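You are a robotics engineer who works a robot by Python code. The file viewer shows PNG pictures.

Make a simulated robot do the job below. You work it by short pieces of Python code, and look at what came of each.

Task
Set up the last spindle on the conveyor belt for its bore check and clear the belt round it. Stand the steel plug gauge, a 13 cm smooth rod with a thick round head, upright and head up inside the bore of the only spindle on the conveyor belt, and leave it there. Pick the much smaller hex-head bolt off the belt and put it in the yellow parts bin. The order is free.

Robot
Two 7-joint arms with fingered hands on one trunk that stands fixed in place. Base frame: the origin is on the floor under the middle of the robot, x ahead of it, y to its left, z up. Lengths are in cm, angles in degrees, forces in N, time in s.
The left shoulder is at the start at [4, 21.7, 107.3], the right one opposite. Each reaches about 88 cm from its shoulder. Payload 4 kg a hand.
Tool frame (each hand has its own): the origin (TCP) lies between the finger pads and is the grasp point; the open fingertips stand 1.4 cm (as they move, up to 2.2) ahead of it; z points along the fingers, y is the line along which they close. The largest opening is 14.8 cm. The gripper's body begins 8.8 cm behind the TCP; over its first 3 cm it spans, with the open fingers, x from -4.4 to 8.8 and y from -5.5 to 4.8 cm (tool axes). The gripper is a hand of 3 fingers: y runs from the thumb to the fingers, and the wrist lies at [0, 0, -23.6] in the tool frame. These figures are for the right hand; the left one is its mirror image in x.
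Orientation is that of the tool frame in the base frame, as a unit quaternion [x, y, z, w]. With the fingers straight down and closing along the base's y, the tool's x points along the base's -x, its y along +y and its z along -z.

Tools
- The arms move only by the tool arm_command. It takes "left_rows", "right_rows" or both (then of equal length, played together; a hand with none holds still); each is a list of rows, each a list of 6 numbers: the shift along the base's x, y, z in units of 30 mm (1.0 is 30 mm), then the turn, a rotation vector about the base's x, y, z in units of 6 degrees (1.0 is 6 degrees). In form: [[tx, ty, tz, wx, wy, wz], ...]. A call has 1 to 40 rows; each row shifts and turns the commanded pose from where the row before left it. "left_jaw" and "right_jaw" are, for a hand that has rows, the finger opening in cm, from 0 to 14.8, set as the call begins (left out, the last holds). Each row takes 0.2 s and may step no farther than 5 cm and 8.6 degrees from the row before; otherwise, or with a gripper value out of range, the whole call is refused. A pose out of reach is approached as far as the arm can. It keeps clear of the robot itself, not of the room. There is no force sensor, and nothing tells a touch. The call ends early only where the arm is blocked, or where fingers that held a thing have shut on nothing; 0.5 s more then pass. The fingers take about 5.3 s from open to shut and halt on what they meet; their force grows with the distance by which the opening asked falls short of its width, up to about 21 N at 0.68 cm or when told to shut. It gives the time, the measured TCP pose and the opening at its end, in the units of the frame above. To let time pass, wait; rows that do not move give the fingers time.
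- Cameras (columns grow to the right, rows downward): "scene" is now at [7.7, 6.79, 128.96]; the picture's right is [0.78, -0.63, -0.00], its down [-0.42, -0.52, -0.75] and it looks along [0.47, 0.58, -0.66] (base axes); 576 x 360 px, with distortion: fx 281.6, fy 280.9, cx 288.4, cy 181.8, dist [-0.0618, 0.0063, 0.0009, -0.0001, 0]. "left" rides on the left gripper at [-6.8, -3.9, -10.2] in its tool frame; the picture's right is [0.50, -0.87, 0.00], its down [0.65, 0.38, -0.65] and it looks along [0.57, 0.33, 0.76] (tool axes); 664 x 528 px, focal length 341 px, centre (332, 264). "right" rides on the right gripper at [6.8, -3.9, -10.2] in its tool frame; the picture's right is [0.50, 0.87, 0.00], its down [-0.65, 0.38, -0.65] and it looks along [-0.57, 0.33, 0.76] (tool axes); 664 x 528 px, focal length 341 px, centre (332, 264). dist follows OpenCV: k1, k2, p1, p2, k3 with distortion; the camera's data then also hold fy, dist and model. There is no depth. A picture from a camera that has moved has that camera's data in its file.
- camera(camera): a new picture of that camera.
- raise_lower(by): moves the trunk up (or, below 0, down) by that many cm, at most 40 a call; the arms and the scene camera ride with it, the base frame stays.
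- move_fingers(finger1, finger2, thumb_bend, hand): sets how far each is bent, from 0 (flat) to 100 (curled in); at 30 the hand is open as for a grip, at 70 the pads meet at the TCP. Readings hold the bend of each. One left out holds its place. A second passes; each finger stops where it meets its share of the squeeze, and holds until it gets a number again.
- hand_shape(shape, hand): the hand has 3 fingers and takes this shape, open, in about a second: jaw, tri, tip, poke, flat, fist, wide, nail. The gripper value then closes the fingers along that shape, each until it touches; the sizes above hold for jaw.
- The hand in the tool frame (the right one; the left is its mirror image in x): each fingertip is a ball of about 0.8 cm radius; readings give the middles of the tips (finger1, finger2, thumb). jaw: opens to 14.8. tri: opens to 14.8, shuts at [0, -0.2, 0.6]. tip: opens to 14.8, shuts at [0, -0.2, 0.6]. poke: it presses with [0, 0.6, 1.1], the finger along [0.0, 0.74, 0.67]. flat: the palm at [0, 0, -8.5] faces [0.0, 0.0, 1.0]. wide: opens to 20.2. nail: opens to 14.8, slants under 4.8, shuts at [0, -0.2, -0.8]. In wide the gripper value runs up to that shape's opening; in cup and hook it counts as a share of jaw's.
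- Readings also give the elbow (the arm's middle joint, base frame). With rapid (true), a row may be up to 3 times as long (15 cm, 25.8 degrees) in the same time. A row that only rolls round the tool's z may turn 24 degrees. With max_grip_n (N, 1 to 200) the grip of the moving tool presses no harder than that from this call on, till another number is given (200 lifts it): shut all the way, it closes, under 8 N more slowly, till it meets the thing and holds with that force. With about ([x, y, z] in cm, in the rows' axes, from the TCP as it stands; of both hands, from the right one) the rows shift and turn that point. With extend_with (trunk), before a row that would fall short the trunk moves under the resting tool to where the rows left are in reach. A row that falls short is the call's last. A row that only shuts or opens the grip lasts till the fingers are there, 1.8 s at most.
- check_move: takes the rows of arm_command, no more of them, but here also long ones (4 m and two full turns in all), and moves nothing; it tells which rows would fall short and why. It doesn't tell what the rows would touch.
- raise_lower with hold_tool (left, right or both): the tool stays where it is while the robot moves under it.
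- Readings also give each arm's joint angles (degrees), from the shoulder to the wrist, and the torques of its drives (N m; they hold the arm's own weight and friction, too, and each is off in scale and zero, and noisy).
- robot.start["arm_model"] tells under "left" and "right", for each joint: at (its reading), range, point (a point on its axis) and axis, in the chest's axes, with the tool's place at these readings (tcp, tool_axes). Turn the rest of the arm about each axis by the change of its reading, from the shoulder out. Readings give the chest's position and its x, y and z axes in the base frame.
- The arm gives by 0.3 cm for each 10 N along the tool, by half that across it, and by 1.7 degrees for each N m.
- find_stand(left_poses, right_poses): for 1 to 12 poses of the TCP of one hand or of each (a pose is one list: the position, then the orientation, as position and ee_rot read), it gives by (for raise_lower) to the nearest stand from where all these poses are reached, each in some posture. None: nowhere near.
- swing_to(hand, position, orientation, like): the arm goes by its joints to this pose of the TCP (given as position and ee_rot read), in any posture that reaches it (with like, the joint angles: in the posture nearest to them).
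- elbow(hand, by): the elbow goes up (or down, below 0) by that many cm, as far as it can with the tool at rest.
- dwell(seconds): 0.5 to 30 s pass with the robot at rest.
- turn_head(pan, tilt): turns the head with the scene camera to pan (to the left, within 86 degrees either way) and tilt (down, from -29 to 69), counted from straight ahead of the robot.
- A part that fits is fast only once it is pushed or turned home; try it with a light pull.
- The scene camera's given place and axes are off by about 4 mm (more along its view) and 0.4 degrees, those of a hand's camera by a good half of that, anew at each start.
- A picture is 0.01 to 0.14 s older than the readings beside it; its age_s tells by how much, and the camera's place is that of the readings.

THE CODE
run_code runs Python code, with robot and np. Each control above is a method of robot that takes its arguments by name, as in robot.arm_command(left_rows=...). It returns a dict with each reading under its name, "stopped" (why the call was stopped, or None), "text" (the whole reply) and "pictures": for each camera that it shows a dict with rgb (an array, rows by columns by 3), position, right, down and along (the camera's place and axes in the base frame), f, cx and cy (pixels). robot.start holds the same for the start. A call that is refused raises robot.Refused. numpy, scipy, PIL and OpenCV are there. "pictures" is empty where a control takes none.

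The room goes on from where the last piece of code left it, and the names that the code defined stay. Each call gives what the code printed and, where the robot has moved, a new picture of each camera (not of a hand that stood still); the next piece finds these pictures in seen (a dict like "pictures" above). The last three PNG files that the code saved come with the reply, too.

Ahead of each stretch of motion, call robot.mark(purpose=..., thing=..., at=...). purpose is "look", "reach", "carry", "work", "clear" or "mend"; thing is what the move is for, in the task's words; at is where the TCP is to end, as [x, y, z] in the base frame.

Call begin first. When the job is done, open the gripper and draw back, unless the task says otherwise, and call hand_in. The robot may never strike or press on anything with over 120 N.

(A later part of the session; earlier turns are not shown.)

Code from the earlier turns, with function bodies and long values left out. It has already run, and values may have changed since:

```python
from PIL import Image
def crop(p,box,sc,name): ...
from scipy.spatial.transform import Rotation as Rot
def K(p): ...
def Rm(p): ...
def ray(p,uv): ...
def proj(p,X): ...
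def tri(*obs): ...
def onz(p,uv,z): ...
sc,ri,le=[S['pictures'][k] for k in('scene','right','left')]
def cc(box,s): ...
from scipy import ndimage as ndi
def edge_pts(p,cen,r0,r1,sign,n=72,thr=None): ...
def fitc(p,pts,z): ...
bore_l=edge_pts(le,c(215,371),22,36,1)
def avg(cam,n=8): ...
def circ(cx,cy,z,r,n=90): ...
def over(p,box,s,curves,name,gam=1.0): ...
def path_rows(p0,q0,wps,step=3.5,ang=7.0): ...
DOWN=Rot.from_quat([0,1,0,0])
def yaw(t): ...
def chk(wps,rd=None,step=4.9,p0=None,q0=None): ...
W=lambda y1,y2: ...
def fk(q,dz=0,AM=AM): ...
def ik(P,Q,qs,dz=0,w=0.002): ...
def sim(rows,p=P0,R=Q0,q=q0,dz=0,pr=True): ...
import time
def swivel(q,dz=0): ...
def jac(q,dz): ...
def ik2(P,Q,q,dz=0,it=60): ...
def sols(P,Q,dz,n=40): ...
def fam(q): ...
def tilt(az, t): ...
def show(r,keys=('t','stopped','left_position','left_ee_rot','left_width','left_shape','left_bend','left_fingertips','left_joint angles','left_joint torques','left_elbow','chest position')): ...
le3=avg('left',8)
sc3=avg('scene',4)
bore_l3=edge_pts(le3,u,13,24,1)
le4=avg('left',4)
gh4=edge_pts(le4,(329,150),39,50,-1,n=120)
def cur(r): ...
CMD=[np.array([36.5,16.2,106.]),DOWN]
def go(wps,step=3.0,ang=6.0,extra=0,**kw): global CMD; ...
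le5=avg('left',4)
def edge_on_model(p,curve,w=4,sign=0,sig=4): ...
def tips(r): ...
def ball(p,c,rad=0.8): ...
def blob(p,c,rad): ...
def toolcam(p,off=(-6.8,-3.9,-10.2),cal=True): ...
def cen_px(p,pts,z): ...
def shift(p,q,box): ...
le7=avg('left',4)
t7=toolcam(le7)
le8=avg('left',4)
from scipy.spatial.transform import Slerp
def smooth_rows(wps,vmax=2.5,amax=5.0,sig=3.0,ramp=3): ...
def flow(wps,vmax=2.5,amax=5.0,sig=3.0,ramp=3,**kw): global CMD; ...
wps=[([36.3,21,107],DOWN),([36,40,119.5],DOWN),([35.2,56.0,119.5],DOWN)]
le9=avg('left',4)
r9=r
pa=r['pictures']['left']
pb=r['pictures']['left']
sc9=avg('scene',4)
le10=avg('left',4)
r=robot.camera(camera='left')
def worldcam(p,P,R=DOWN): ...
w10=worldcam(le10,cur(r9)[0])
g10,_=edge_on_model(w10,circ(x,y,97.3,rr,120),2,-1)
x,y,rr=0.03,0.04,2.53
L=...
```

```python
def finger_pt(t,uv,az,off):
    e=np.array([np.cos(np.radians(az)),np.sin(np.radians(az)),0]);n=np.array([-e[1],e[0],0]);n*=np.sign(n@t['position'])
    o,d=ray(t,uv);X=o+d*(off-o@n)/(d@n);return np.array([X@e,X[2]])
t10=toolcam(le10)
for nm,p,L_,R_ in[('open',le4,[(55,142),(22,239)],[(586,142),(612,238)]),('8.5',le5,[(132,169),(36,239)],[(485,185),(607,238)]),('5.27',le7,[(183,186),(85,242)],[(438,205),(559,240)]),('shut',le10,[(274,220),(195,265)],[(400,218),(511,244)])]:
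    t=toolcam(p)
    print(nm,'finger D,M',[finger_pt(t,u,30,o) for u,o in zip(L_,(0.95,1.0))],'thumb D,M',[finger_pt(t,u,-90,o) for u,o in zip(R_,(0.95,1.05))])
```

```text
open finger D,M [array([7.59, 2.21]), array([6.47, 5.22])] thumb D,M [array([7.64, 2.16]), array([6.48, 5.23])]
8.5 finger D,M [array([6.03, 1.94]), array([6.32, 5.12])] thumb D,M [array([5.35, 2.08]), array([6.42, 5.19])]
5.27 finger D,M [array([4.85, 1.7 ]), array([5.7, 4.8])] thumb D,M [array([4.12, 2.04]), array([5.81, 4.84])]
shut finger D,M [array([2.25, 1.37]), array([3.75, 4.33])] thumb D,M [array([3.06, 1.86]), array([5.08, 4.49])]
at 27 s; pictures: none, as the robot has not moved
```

```python
CMD=[np.array([36.05,21.52,106.8]),cur(r9)[1]]
robot.mark(purpose="mend",thing="steel plug gauge",at=[36.3,18.79,96.55])
r=go([([36.3,18.79,100.3],DOWN)],step=0.55,left_jaw=8.5);show(r)
if min(np.hypot(*np.array(r['left_fingertips'])[:,:2].T))>4.6:
    r=go([([36.3,18.79,96.55],DOWN)],step=1.0);show(r)
le11=avg('left',4);t11=toolcam(le11);r11=r
g_,st=edge_on_model(t11,circ(0.03,0.04,.8,2.53,120),5,0)
for z in(0.6,0.8,1.0): print(z,fitc(t11,g_,z))
over(t11,(140,70,520,380),3,[circ(.03,.04,.8,2.53),circ(.03,.04,.53,2.8),circ(.03,.04,-1.9,2.8),circ(.03,.04,-12.0,1.4)],'c1.png',0.7)
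```

```text
t 29.9
stopped None
left_position [36.23, 18.63, 100.23]
left_ee_rot [-0.002, 1.0, 0.001, 0.001]
left_width 8.45
left_shape jaw
left_bend [47.0, 47.0, 47.0]
left_fingertips [[-4.37, 2.48, 0.64], [4.3, 2.48, 0.57], [0.0, -5.05, 0.56]]
left_joint angles [81.4, 46.2, -93.1, 132.2, -134.5, 105.6, -36.9]
left_joint torques [12.65, -0.01, 5.2, 0.47, -0.12, -0.21, 0.08]
left_elbow [31.18, 45.98, 126.18]
chest position [0.35, 0.06, 130.29]
t 31.2
stopped None
left_position [36.28, 18.74, 96.42]
left_ee_rot [-0.002, 1.0, 0.0, 0.001]
left_width 8.45
left_shape jaw
left_bend [47.0, 47.0, 47.0]
left_fingertips [[-4.37, 2.48, 0.64], [4.3, 2.48, 0.57], [0.0, -5.05, 0.56]]
left_joint angles [76.8, 45.9, -95.6, 130.2, -138.9, 102.1, -36.1]
left_joint torques [13.04, 0.85, 5.51, 1.6, -0.13, -0.16, 0.02]
left_elbow [30.95, 45.82, 123.73]
chest position [0.34, 0.07, 130.29]
0.6 (array([-0.21,  0.11,  2.62]), np.float64(0.006030514826211419))
0.8 (array([-0.06,  0.03,  2.56]), np.float64(0.005943367818039613))
1.0 (array([ 0.08, -0.06,  2.51]), np.float64(0.005856227418806537))
at 31 s; pictures: scene, left, c1.png
```

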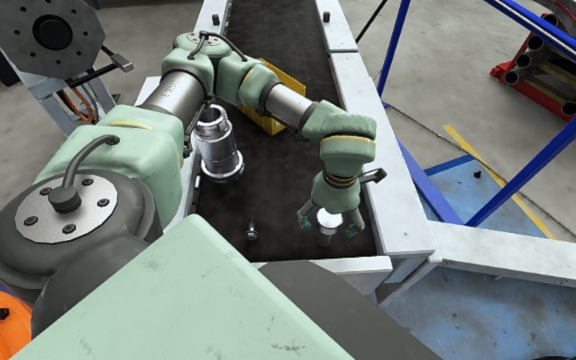

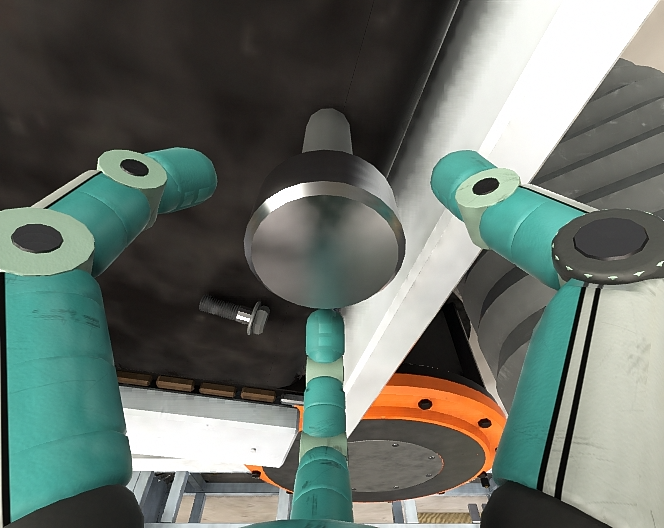

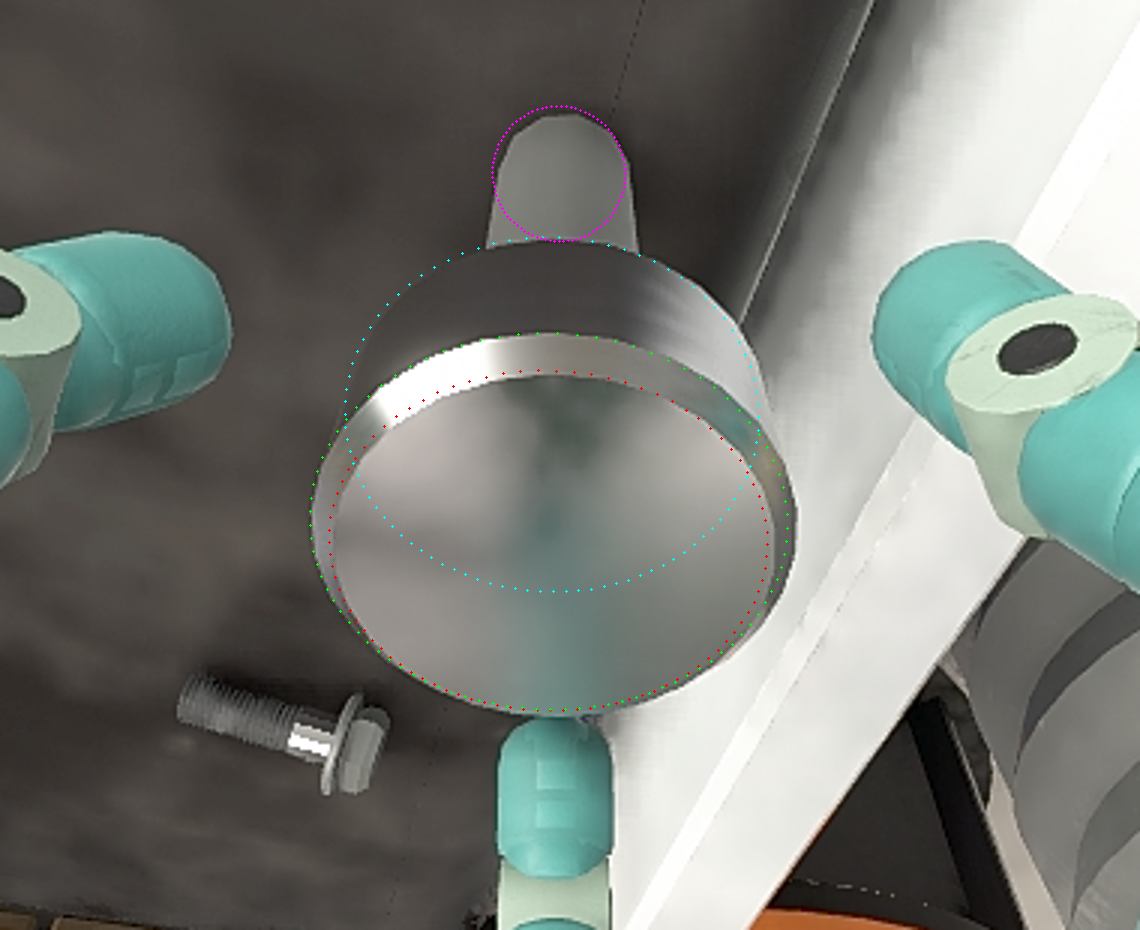

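```python
r=robot.arm_command(left_rows=[[0.]*6]*5,left_jaw=0,max_grip_n=200);show(r)
le12=avg('left',2);t12=toolcam(le12)
robot.mark(purpose="carry",thing="steel plug gauge",at=[35.2,55.8,106.6])
r=go([([36.3,21.5,100.1],DOWN)],step=1.5);show(r)
le13=avg('left',2);t13=toolcam(le13);r13=r
for t in(t12,t13):
    g_,st=edge_on_model(t,circ(0.0,0.0,.9,2.53,120),4,0)
    for z in(0.8,0.9): print(z,fitc(t,g_,z))
Image.fromarray(np.hstack([le12['rgb'][90:320,190:460],le13['rgb'][90:320,190:460]])).resize((540*3,230*3),Image.BICUBIC).save('c3.png')
```

```text
t 33.8
stopped None
left_position [36.22, 18.69, 96.44]
left_ee_rot [-0.002, 1.0, 0.0, 0.001]
left_width 5.28
left_shape jaw
left_bend [56.0, 56.0, 55.0]
left_fingertips [[-2.88, 1.7, 0.62], [2.92, 1.76, 0.61], [0.02, -3.41, 0.48]]
left_joint angles [76.7, 45.9, -95.6, 130.2, -139.0, 102.0, -36.0]
left_joint torques [13.43, 1.35, 5.72, 1.41, -0.01, 0.08, 0.03]
left_elbow [30.95, 45.82, 123.73]
chest position [0.37, 0.06, 130.29]
t 35.1
stopped None
left_position [36.34, 21.45, 100.21]
left_ee_rot [-0.001, 1.0, 0.0, 0.001]
left_width 5.26
left_shape jaw
left_bend [56.0, 56.0, 55.0]
left_fingertips [[-2.88, 1.7, 0.62], [2.87, 1.59, 0.54], [0.02, -3.41, 0.48]]
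left_joint angles [81.6, 51.1, -93.8, 132.6, -133.9, 104.0, -40.5]
left_joint torques [15.3, 1.28, 7.49, 0.99, -0.02, 0.04, -0.04]
left_elbow [29.05, 47.98, 126.27]
chest position [0.52, 0.25, 130.33]
0.8 (array([-0.15,  0.08,  2.59]), np.float64(0.006815597836307807))
0.9 (array([-0.08,  0.04,  2.57]), np.float64(0.006738466093400675))
0.8 (array([-0.14,  0.07,  2.59]), np.float64(0.008763278501918936))
0.9 (array([-0.07,  0.02,  2.56]), np.float64(0.008707627112418015))
at 35 s; pictures: scene, left, c3.png
```

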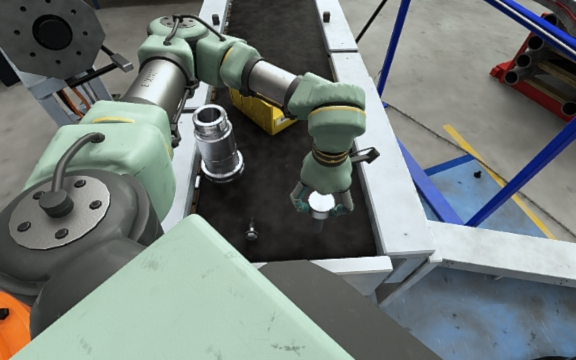

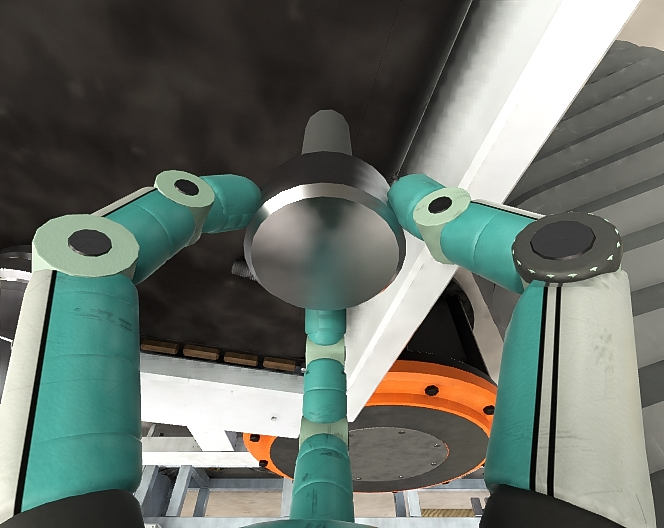

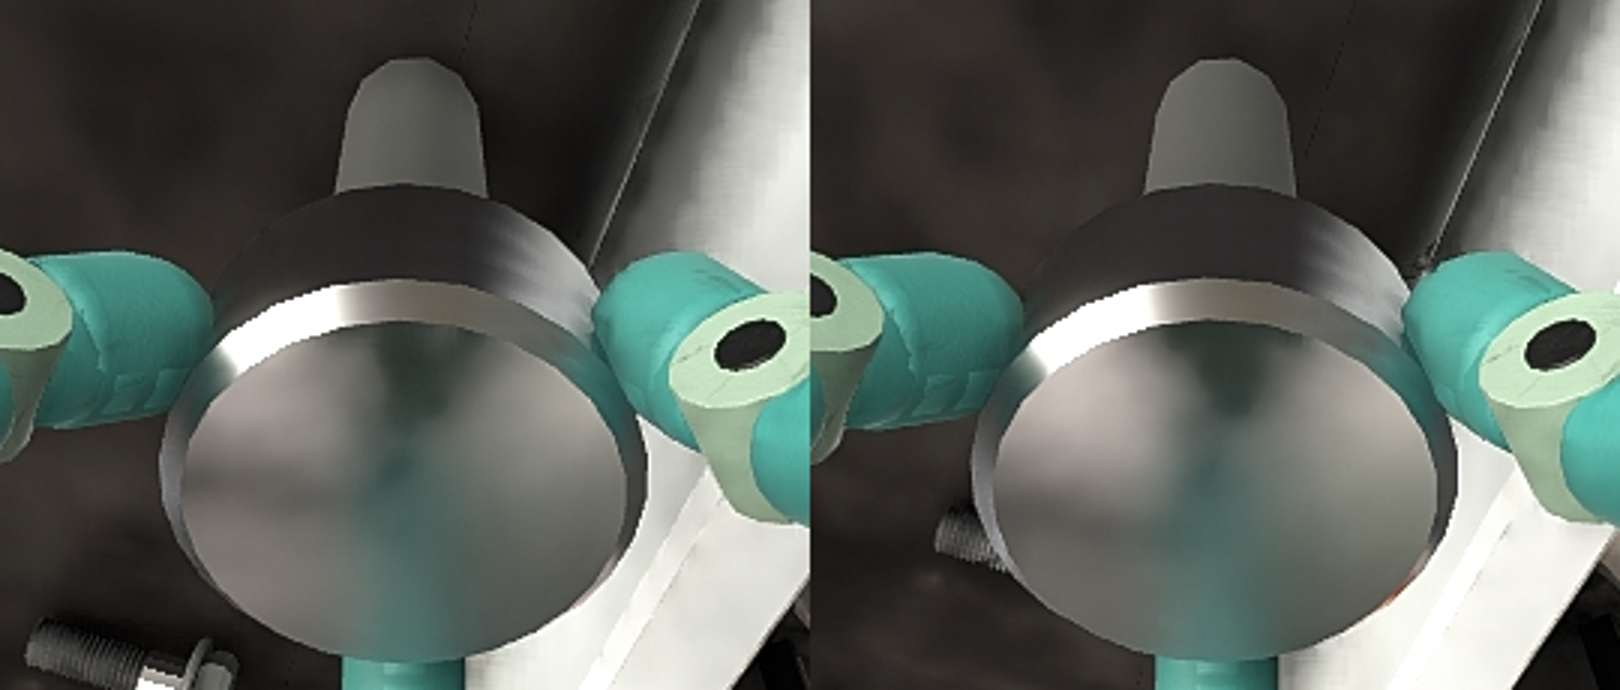

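```python
wl=worldcam(le,[31.41,45.24,132.64]);wl3=worldcam(le3,[31.43,45.23,155.6])
for z in(104,104.5,105): print(z,fitc(wl,bore_l,z)[0],fitc(wl3,bore_l3,z)[0])
rows,XP,QQ=smooth_rows([([35.8,45,119.3],DOWN),([35.0,55.6,119.3],DOWN)],1.3);print(len(rows))
r=robot.arm_command(left_rows=rows);CMD=[XP[-1],QQ[-1]];show(r)
le14=avg('left',4);t14=toolcam(le14);r14=r
```

```text
104 [34.85 55.86  3.04] [34.87 55.64  2.98]
104.5 [34.89 55.67  3.  ] [34.89 55.52  2.95]
105 [34.93 55.48  2.96] [34.92 55.41  2.93]
35
t 43.2
stopped None
left_position [35.1, 55.56, 119.23]
left_ee_rot [-0.002, 1.0, 0.0, 0.001]
left_width 5.26
left_shape jaw
left_bend [56.0, 56.0, 55.0]
left_fingertips [[-2.88, 1.7, 0.62], [2.87, 1.59, 0.54], [0.02, -3.41, 0.48]]
left_joint angles [118.7, 86.4, -96.2, 98.4, -143.3, 145.7, -135.4]
left_joint torques [9.78, -9.72, 8.39, -0.28, -0.06, 0.02, 0.04]
left_elbow [8.68, 57.95, 132.68]
chest position [0.35, 0.4, 130.23]
at 43 s; pictures: scene, left
```

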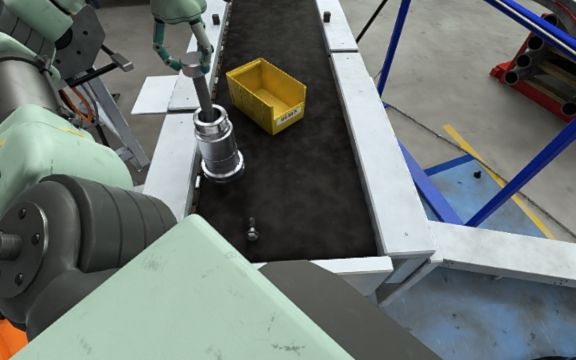

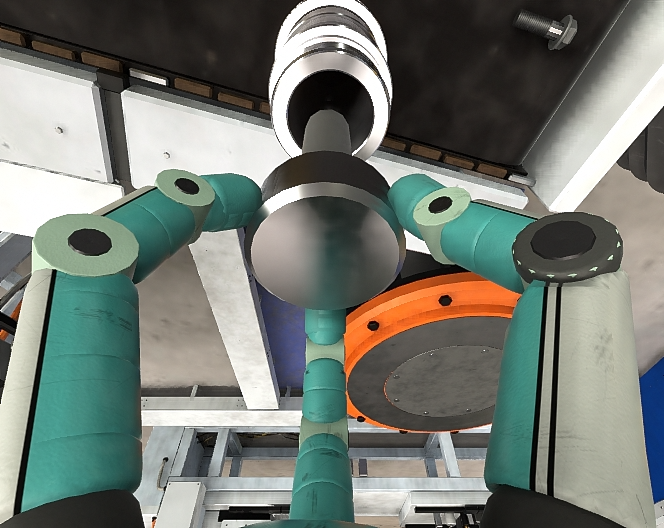

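```python
def arc(cx,cy,z,r,half=110,n=90,mid=-30):
    t=np.radians(np.linspace(mid-half,mid+half,n));return np.c_[cx+r*np.cos(t),cy+r*np.sin(t),np.full(n,z)]
g_,st=edge_on_model(t14,circ(0.0,0.0,.95,2.55,120),3,0);print('head',fitc(t14,g_,0.9),fitc(t14,g_,1.0))
pts=np.array([(287,117),(374,117),(331,70),(300,82),(362,84)]);x,y,rr=fitc(t14,pts,-14.4)[0]
b14,st=edge_on_model(t14,arc(x,y,-14.4,rr,125),3,1)
for z in(-15,-14.5,-14): print(z,fitc(t14,b14,z))
x,y,rr=fitc(t14,b14,-14.4)[0]
over(t14,(255,0,410,200),6,[circ(x,y,-14.4,rr),circ(0,0,-11.8,1.4)],'c1.png',0.8)
sc14=avg('scene',4);over(sc14,(160,30,260,150),9,[],'c2.png',0.8)
```

```text
head (array([-0.07,  0.01,  2.58]), np.float64(0.015244599420684235)) (array([ 0.  , -0.03,  2.55]), np.float64(0.015116843327432461))
-15 (array([-0.38, -0.  ,  3.1 ]), np.float64(0.011304946747415778))
-14.5 (array([-0.24, -0.08,  3.03]), np.float64(0.01109602181823277))
-14 (array([-0.1 , -0.16,  2.97]), np.float64(0.010887272782387658))
at 43 s; pictures: c1.png, c2.png
```

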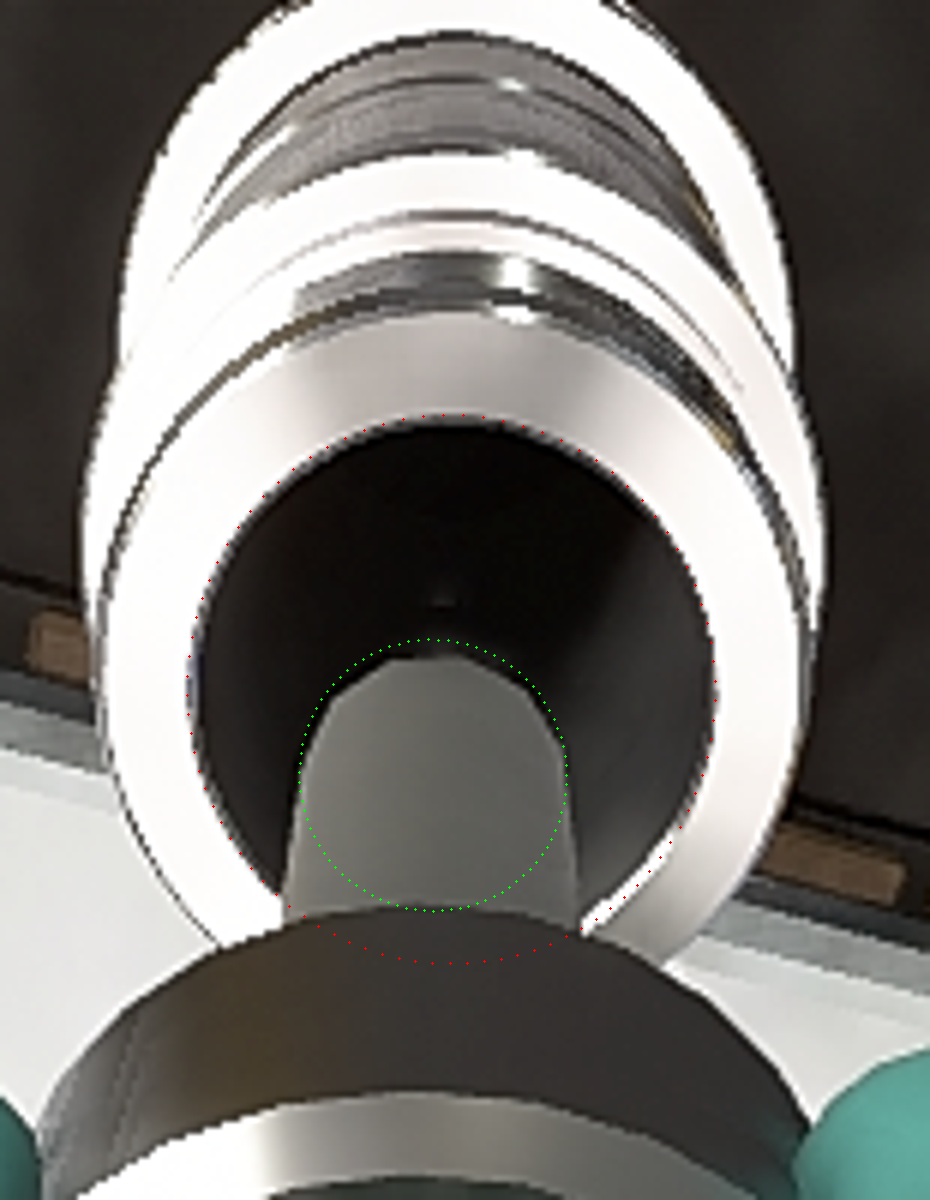

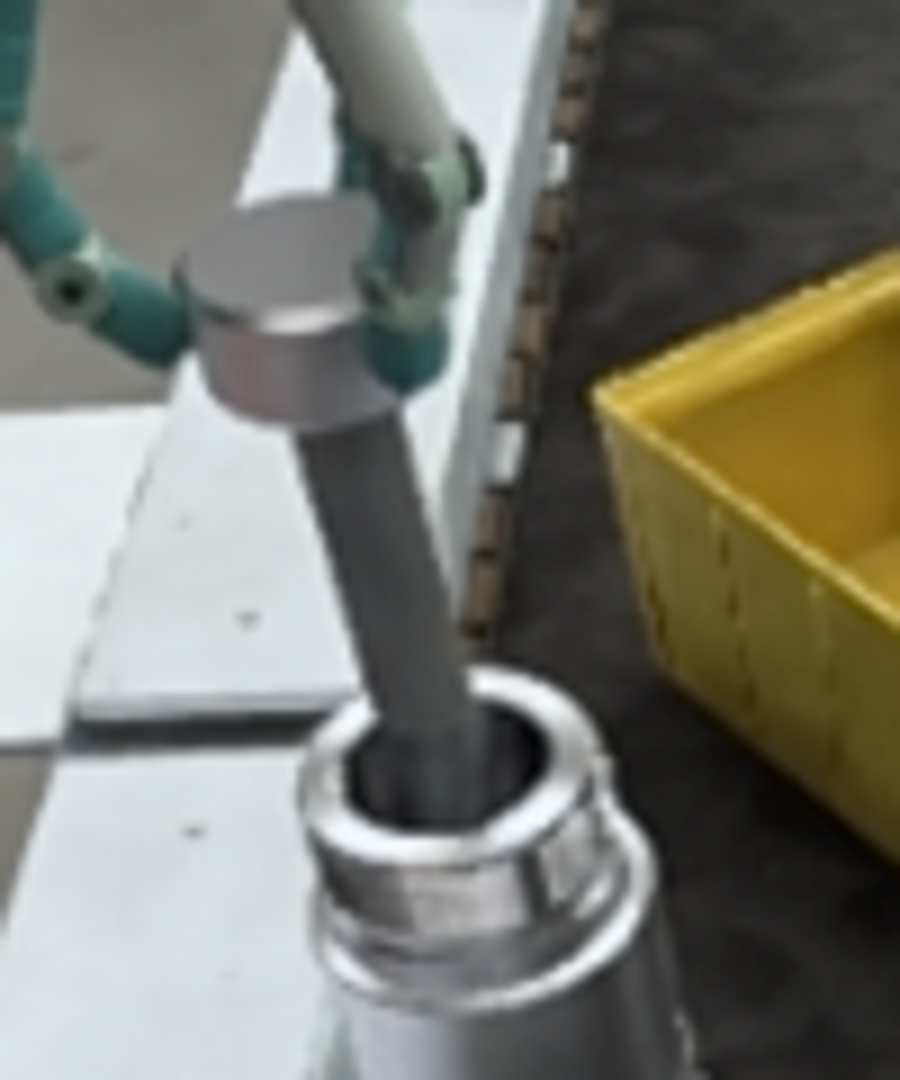

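```python
def flow2(wps,vmax=2.5,amax=5.0,sig=3.0,ramp=3,**kw):
    global CMD
    rows,XP,QQ=smooth_rows(wps,vmax,amax,sig,ramp)
    r=robot.arm_command(left_rows=rows,**kw);CMD=[XP[-1],QQ[-1]]
    if r['stopped']: print('STOPPED',r['stopped']);CMD=list(cur(r))
    return r
r=flow2([([34.82,55.52,108.6],DOWN)],1.1,ramp=2);show(r)
le15=avg('left',4);t15=toolcam(le15);r15=r
over(t15,(210,70,440,320),4,[circ(0,0,-3.7,3.03),circ(-.03,0,-1.75,2.82)],'c1.png',0.8)
sc15=avg('scene',4);over(sc15,(160,60,260,160),9,[],'c2.png',0.8)
ri15=avg('right',4);over(ri15,(480,150,570,250),9,[],'c3.png',0.8)
```

```text
t 46.2
stopped None
left_position [34.9, 55.38, 108.57]
left_ee_rot [-0.002, 1.0, 0.0, 0.001]
left_width 5.28
left_shape jaw
left_bend [57.0, 56.0, 55.0]
left_fingertips [[-2.83, 1.7, 0.58], [2.95, 1.62, 0.63], [0.02, -3.41, 0.48]]
left_joint angles [104.8, 90.5, -100.5, 103.4, -127.7, 115.2, -115.3]
left_joint torques [7.78, -5.31, 8.75, -0.81, 0.08, -0.15, 0.06]
left_elbow [6.76, 58.12, 130.36]
chest position [0.34, 0.39, 130.23]
at 46 s; pictures: scene, left, c1.png, c2.png, c3.png
```

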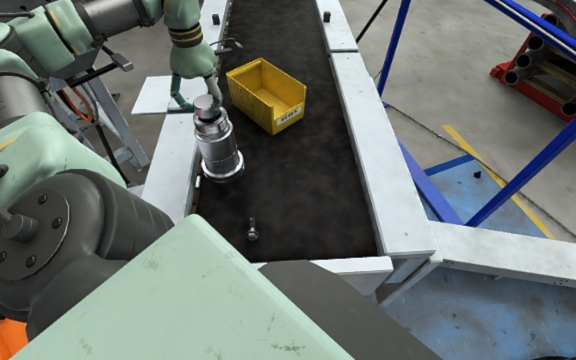

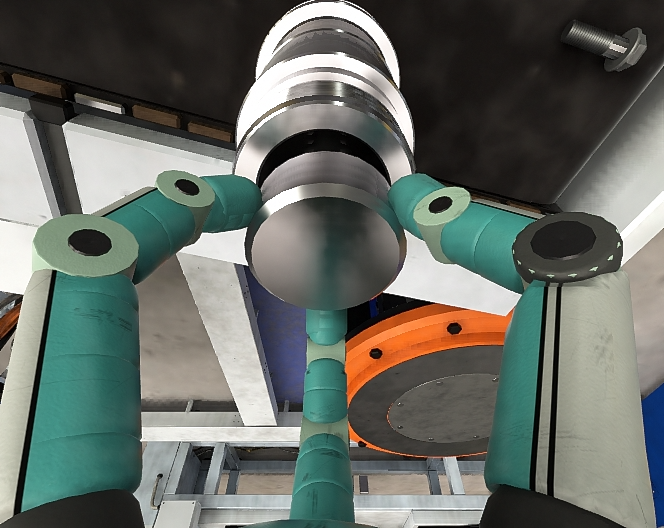

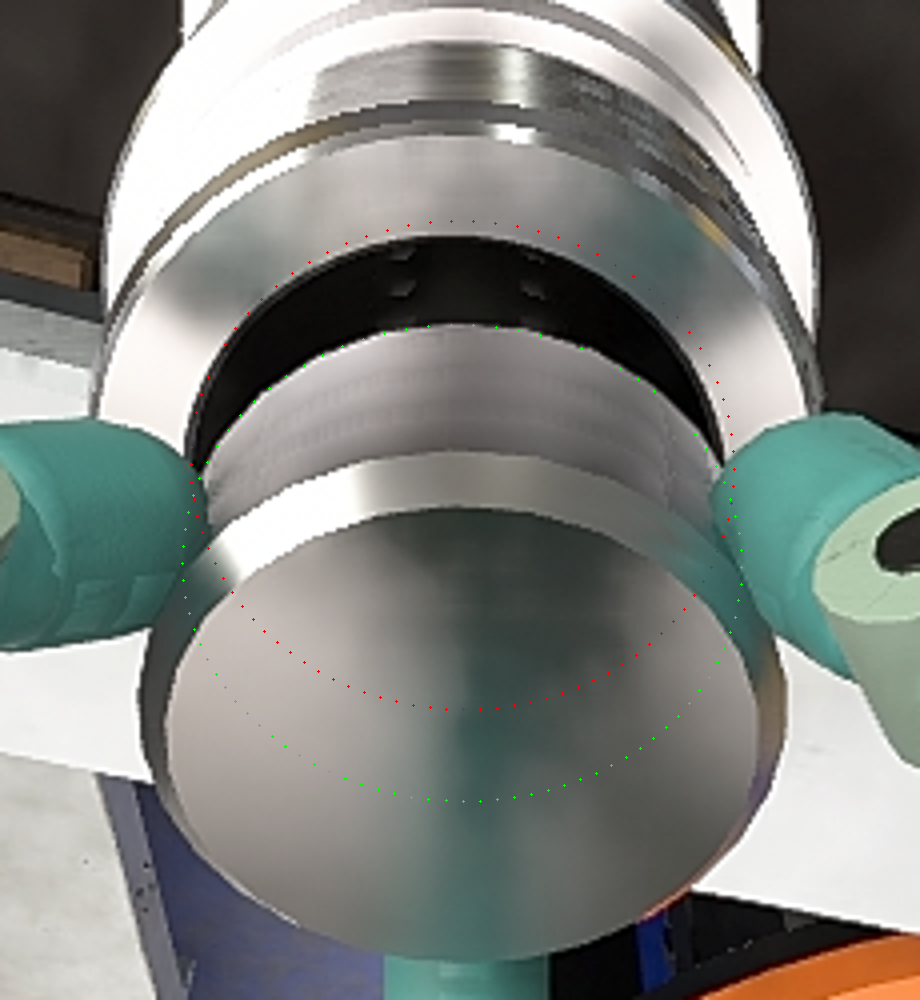

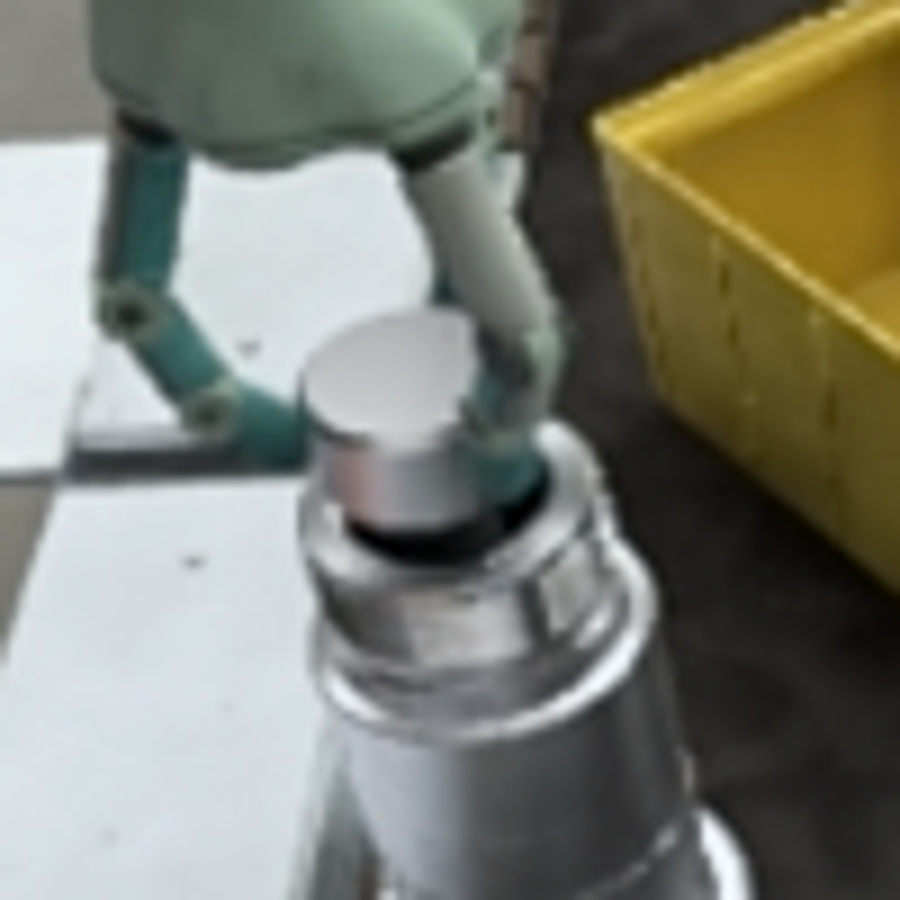

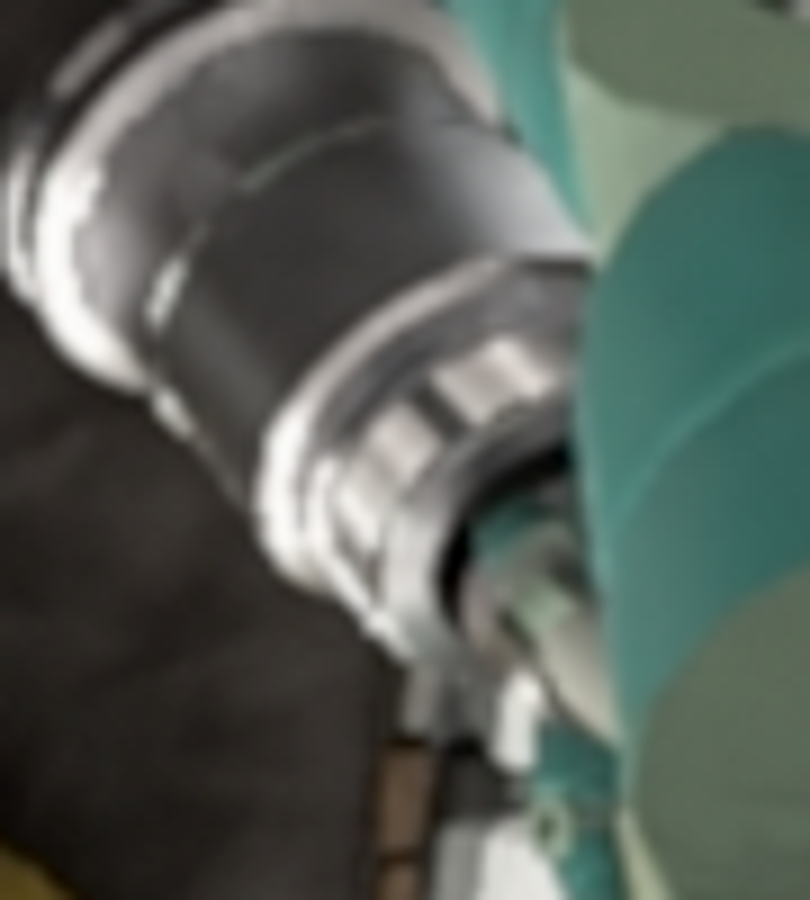

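```python
np.set_printoptions(precision=3)
d15=cc((210,70),4)
pin=np.array([d15(*v) for v in[(460,235),(188,445),(726,445),(260,305),(660,308)]]);pout=np.array([d15(*v) for v in[(460,134),(101,410),(812,400),(210,230),(700,222)]])
x,y,rr=fitc(t15,pin,-3.7)[0];b15,_=edge_on_model(t15,arc(x,y,-3.7,rr,72),2,1)
x,y,rr=fitc(t15,pout,-3.7)[0];o15,_=edge_on_model(t15,arc(x,y,-3.7,rr,70),2,0)
o14,_=edge_on_model(t14,arc(-.21,-.1,-14.4,4.0,115),2.5,-1)
for z in(-4.0,-3.8,-3.6,-3.4): print(z,fitc(t15,b15,z),fitc(t15,o15,z),'|',fitc(t14,b14,z-10.7)[0],fitc(t14,o14,z-10.7)[0])
g15,st=edge_on_model(t15,circ(-0.03,0.0,.95,2.56,120),2,0);print('head',fitc(t15,g15,0.9),fitc(t15,g15,1.0))
hb,_=edge_on_model(t15,arc(-.03,0,-1.75,2.82,55),2,-1);print('head lower edge',[fitc(t15,hb,z)[0] for z in(-1.85,-1.75,-1.65)])
# scene camera
s15=cc((160,60),9)
ds=shift(sc3,sc15,(195,135,300,200));print(ds)
u=proj(sc3,[35,55.5,104.9])[0];bs3=edge_pts(sc3,(208.5,114.5),5,14,1)+ds
zr=104.9;print('scene bore',fitc(sc15,bs3,zr))
hp=np.array([s15(*v) for v in[(305,385),(330,340),(390,310),(440,310),(320,418),(375,437),(420,433)]]);x,y,rr=fitc(sc15,hp,zr+3.7+.95)[0]
hs,_=edge_on_model(sc15,arc(x,y,zr+4.65,rr,95,mid=135),1.5,0);print('scene head',fitc(sc15,hs,zr+4.65))
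xb,yb,rb=fitc(sc15,bs3,zr)[0];xh,yh,rh=fitc(sc15,hs,zr+4.65)[0]
e150=np.array([np.cos(np.radians(150)),.5]);e60=np.array([.5,.866]);print('bore-head along 150:',np.array([xb-xh,yb-yh])@e150,'along 60',np.array([xb-xh,yb-yh])@e60)
over(sc15,(180,85,240,145),16,[circ(xb,yb,zr,rb),circ(xb,yb,zr,4.0),circ(xh,yh,zr+4.65,rh),circ(xh,yh,zr+1.95,2.82)],'c2.png',0.8)
```

```text
-4.0 (array([-0.224,  0.26 ,  3.121]), np.float64(0.003794234954558773)) (array([-0.263,  0.261,  4.1  ]), np.float64(0.008989628561096641)) | [-0.296 -0.052  3.059] [-0.263 -0.049  4.03 ]
-3.8 (array([-0.128,  0.199,  3.077]), np.float64(0.0037395015600529824)) (array([-0.166,  0.2  ,  4.041]), np.float64(0.008864095374022884)) | [-0.24  -0.084  3.035] [-0.208 -0.081  3.997]
-3.6 (array([-0.031,  0.138,  3.032]), np.float64(0.003684784400876273)) (array([-0.069,  0.139,  3.983]), np.float64(0.008738542681513195)) | [-0.185 -0.116  3.01 ] [-0.153 -0.113  3.964]
-3.4 (array([0.065, 0.077, 2.987]), np.float64(0.003630083771216208)) (array([0.028, 0.078, 3.924]), np.float64(0.008633179744402808)) | [-0.13  -0.148  2.985] [-0.098 -0.145  3.932]
head (array([-0.085,  0.008,  2.566]), np.float64(0.01105499460370063)) (array([-0.012, -0.036,  2.538]), np.float64(0.010962010983957216))
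head lower edge [array([-0.121,  0.035,  2.885]), array([-0.065,  0.001,  2.861]), array([-0.009, -0.033,  2.836])]
[0.359 0.221]
scene bore (array([34.23 , 54.963,  2.836]), np.float64(0.03819008689585113))
scene head (array([33.813, 54.516,  2.56 ]), np.float64(0.04956025298561628))
bore-head along 150: -0.1381316451863836 along 60 0.5952052561372604
at 46 s; pictures: c2.png
```

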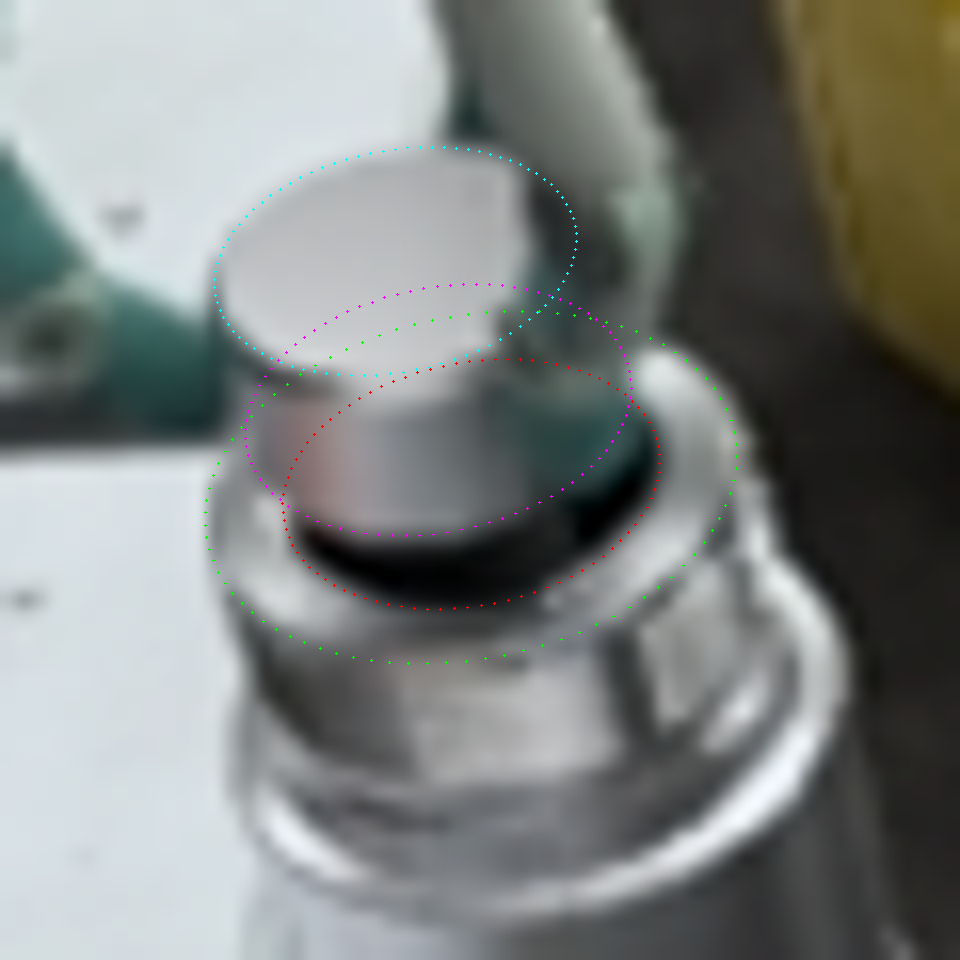

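```python
r=go([([34.95,55.59,107.2],DOWN)],step=0.5);show(r)
le16=avg('left',4);t16=toolcam(le16)
b16,_=edge_on_model(t16,arc(0,0,-2.0,2.99,50),3,1);o16,_=edge_on_model(t16,arc(0,0,-2.0,3.93,50),2.5,0)
for z in(-2.2,-2.0,-1.8): print(z,fitc(t16,b16,z),fitc(t16,o16,z))
over(t16,(210,80,440,320),4,[arc(-.04,-.02,-2.0,2.99,60),arc(-.04,-.02,-2.0,3.93,60)],'c1.png',0.8)
sc16=avg('scene',4);over(sc16,(180,85,240,145),14,[],'c2.png',0.8)
```

```text
t 47.2
stopped None
left_position [34.9, 55.52, 107.37]
left_ee_rot [-0.002, 1.0, 0.0, 0.002]
left_width 5.29
left_shape jaw
left_bend [57.0, 56.0, 55.0]
left_fingertips [[-2.83, 1.7, 0.58], [2.95, 1.62, 0.63], [0.02, -3.41, 0.48]]
left_joint angles [103.2, 90.4, -101.4, 103.0, -126.3, 111.7, -113.8]
left_joint torques [6.55, -5.27, 7.3, -0.09, 0.13, -0.21, -0.02]
left_elbow [6.9, 58.49, 130.45]
chest position [0.33, 0.47, 130.35]
-2.2 (array([-0.03 ,  0.034,  3.003]), np.float64(0.003990197251677818)) (array([-0.02 ,  0.02 ,  3.896]), np.float64(0.0043419941450337785))
-2.0 (array([ 0.078, -0.033,  2.953]), np.float64(0.003932306501431837)) (array([ 0.087, -0.046,  3.832]), np.float64(0.0042702667439211695))
-1.8 (array([ 0.186, -0.099,  2.904]), np.float64(0.003874363765119737)) (array([ 0.195, -0.112,  3.768]), np.float64(0.004198536388912322))
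at 47 s; pictures: scene, left, c1.png, c2.png
```

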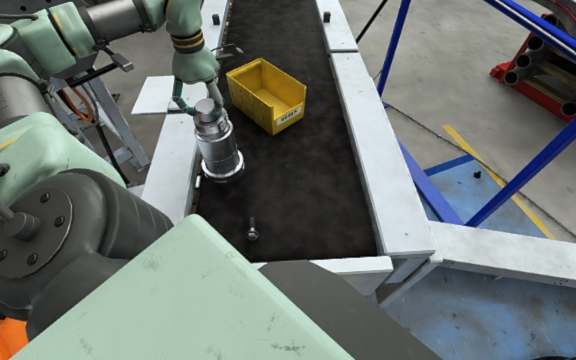

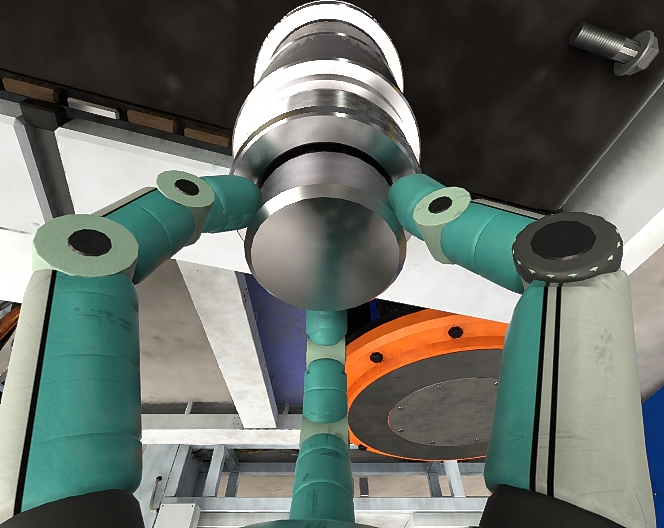

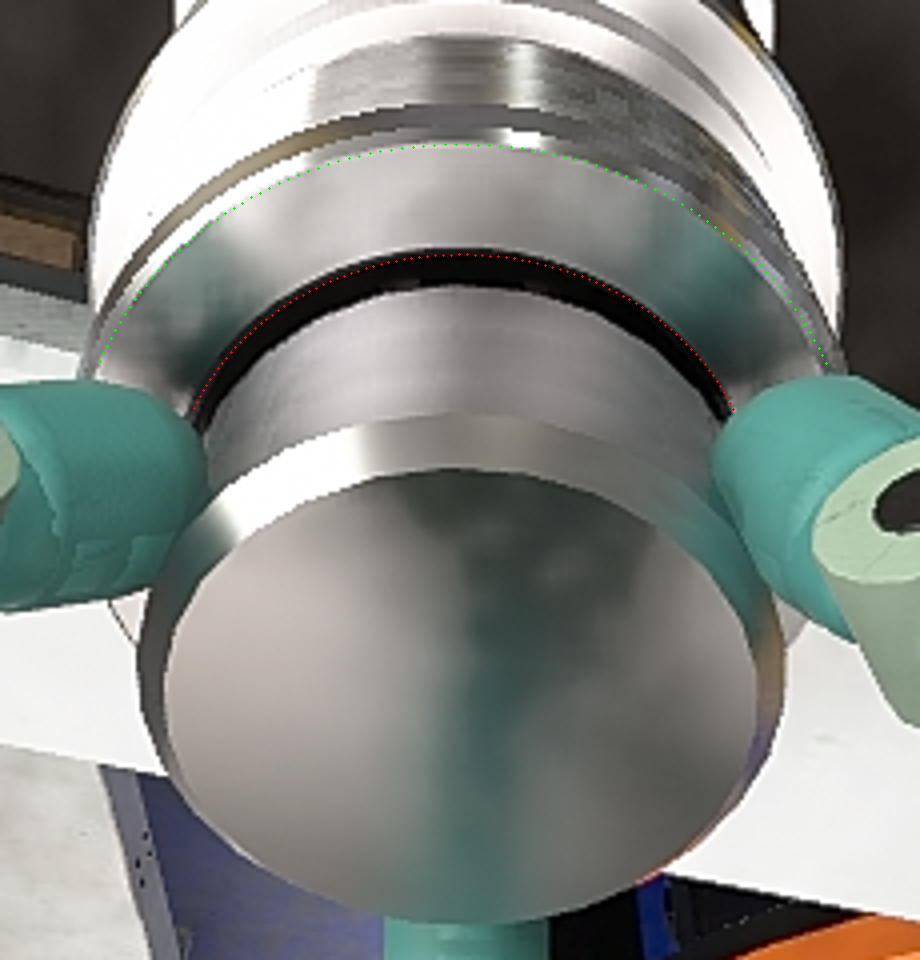

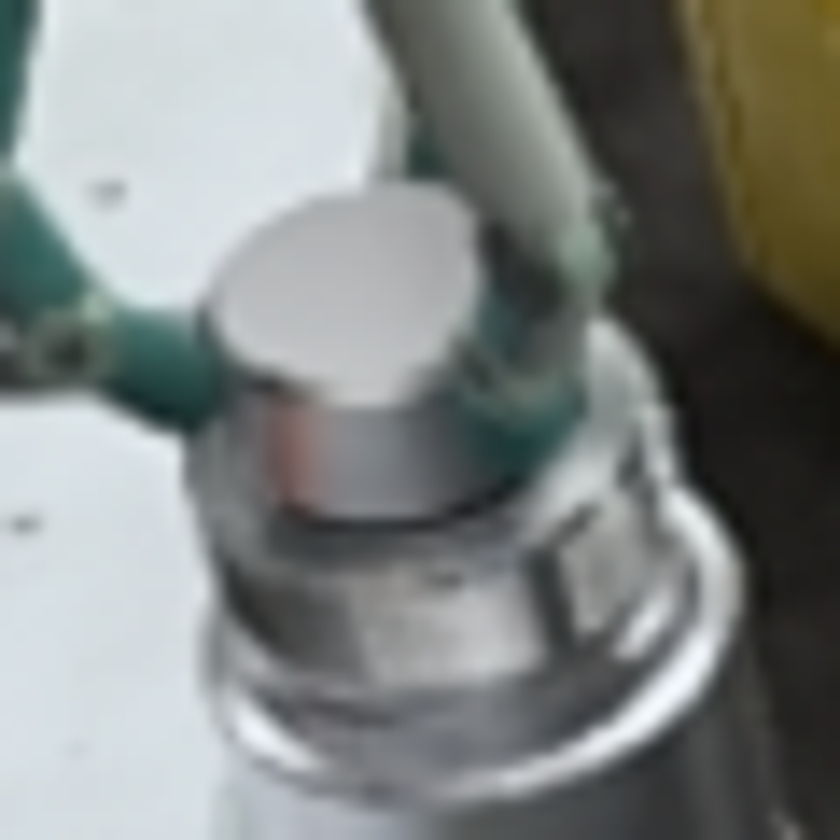

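```python
r=go([([34.98,55.62,106.5],DOWN)],step=0.25);show(r)
le17=avg('left',4);t17=toolcam(le17)
b17,_=edge_on_model(t17,arc(0,0,-1.5,2.99,45),3,1);o17,_=edge_on_model(t17,arc(0,0,-1.5,3.9,45),2.5,0)
for z in(-1.7,-1.5,-1.3): print(z,fitc(t17,b17,z),fitc(t17,o17,z))
g17,st=edge_on_model(t17,circ(-0.03,0.0,.95,2.56,120),3,0);print('head',fitc(t17,g17,0.9),fitc(t17,g17,1.0))
over(t17,(210,80,440,320),4,[],'c1.png',0.8)
sc17=avg('scene',4);over(sc17,(180,85,240,145),14,[],'c2.png',0.8)
```

```text
t 48.4
stopped None
left_position [34.92, 55.46, 107.29]
left_ee_rot [-0.002, 1.0, 0.0, 0.002]
left_width 5.34
left_shape jaw
left_bend [57.0, 56.0, 55.0]
left_fingertips [[-2.78, 1.68, 0.51], [2.91, 1.64, 0.49], [0.02, -3.41, 0.48]]
left_joint angles [102.7, 90.1, -101.4, 102.4, -125.9, 110.9, -113.7]
left_joint torques [2.75, -4.27, 2.39, 0.08, 0.23, -0.68, 0.01]
left_elbow [6.96, 58.47, 130.39]
chest position [0.2, 0.16, 130.29]
-1.7 (array([-0.072,  0.043,  3.078]), np.float64(0.004862509990248842)) (array([-0.055,  0.049,  3.96 ]), np.float64(0.011684546814572094))
-1.5 (array([ 0.041, -0.026,  3.026]), np.float64(0.004789487733241948)) (array([ 0.057, -0.02 ,  3.893]), np.float64(0.011534165956813336))
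-1.3 (array([ 0.154, -0.095,  2.973]), np.float64(0.0047163090003456976)) (array([ 0.169, -0.089,  3.825]), np.float64(0.011382783881118685))
head (array([-0.164,  0.092,  2.6  ]), np.float64(0.007349648649284113)) (array([-0.09 ,  0.047,  2.572]), np.float64(0.0072760421135187325))
at 48 s; pictures: scene, c1.png, c2.png
```

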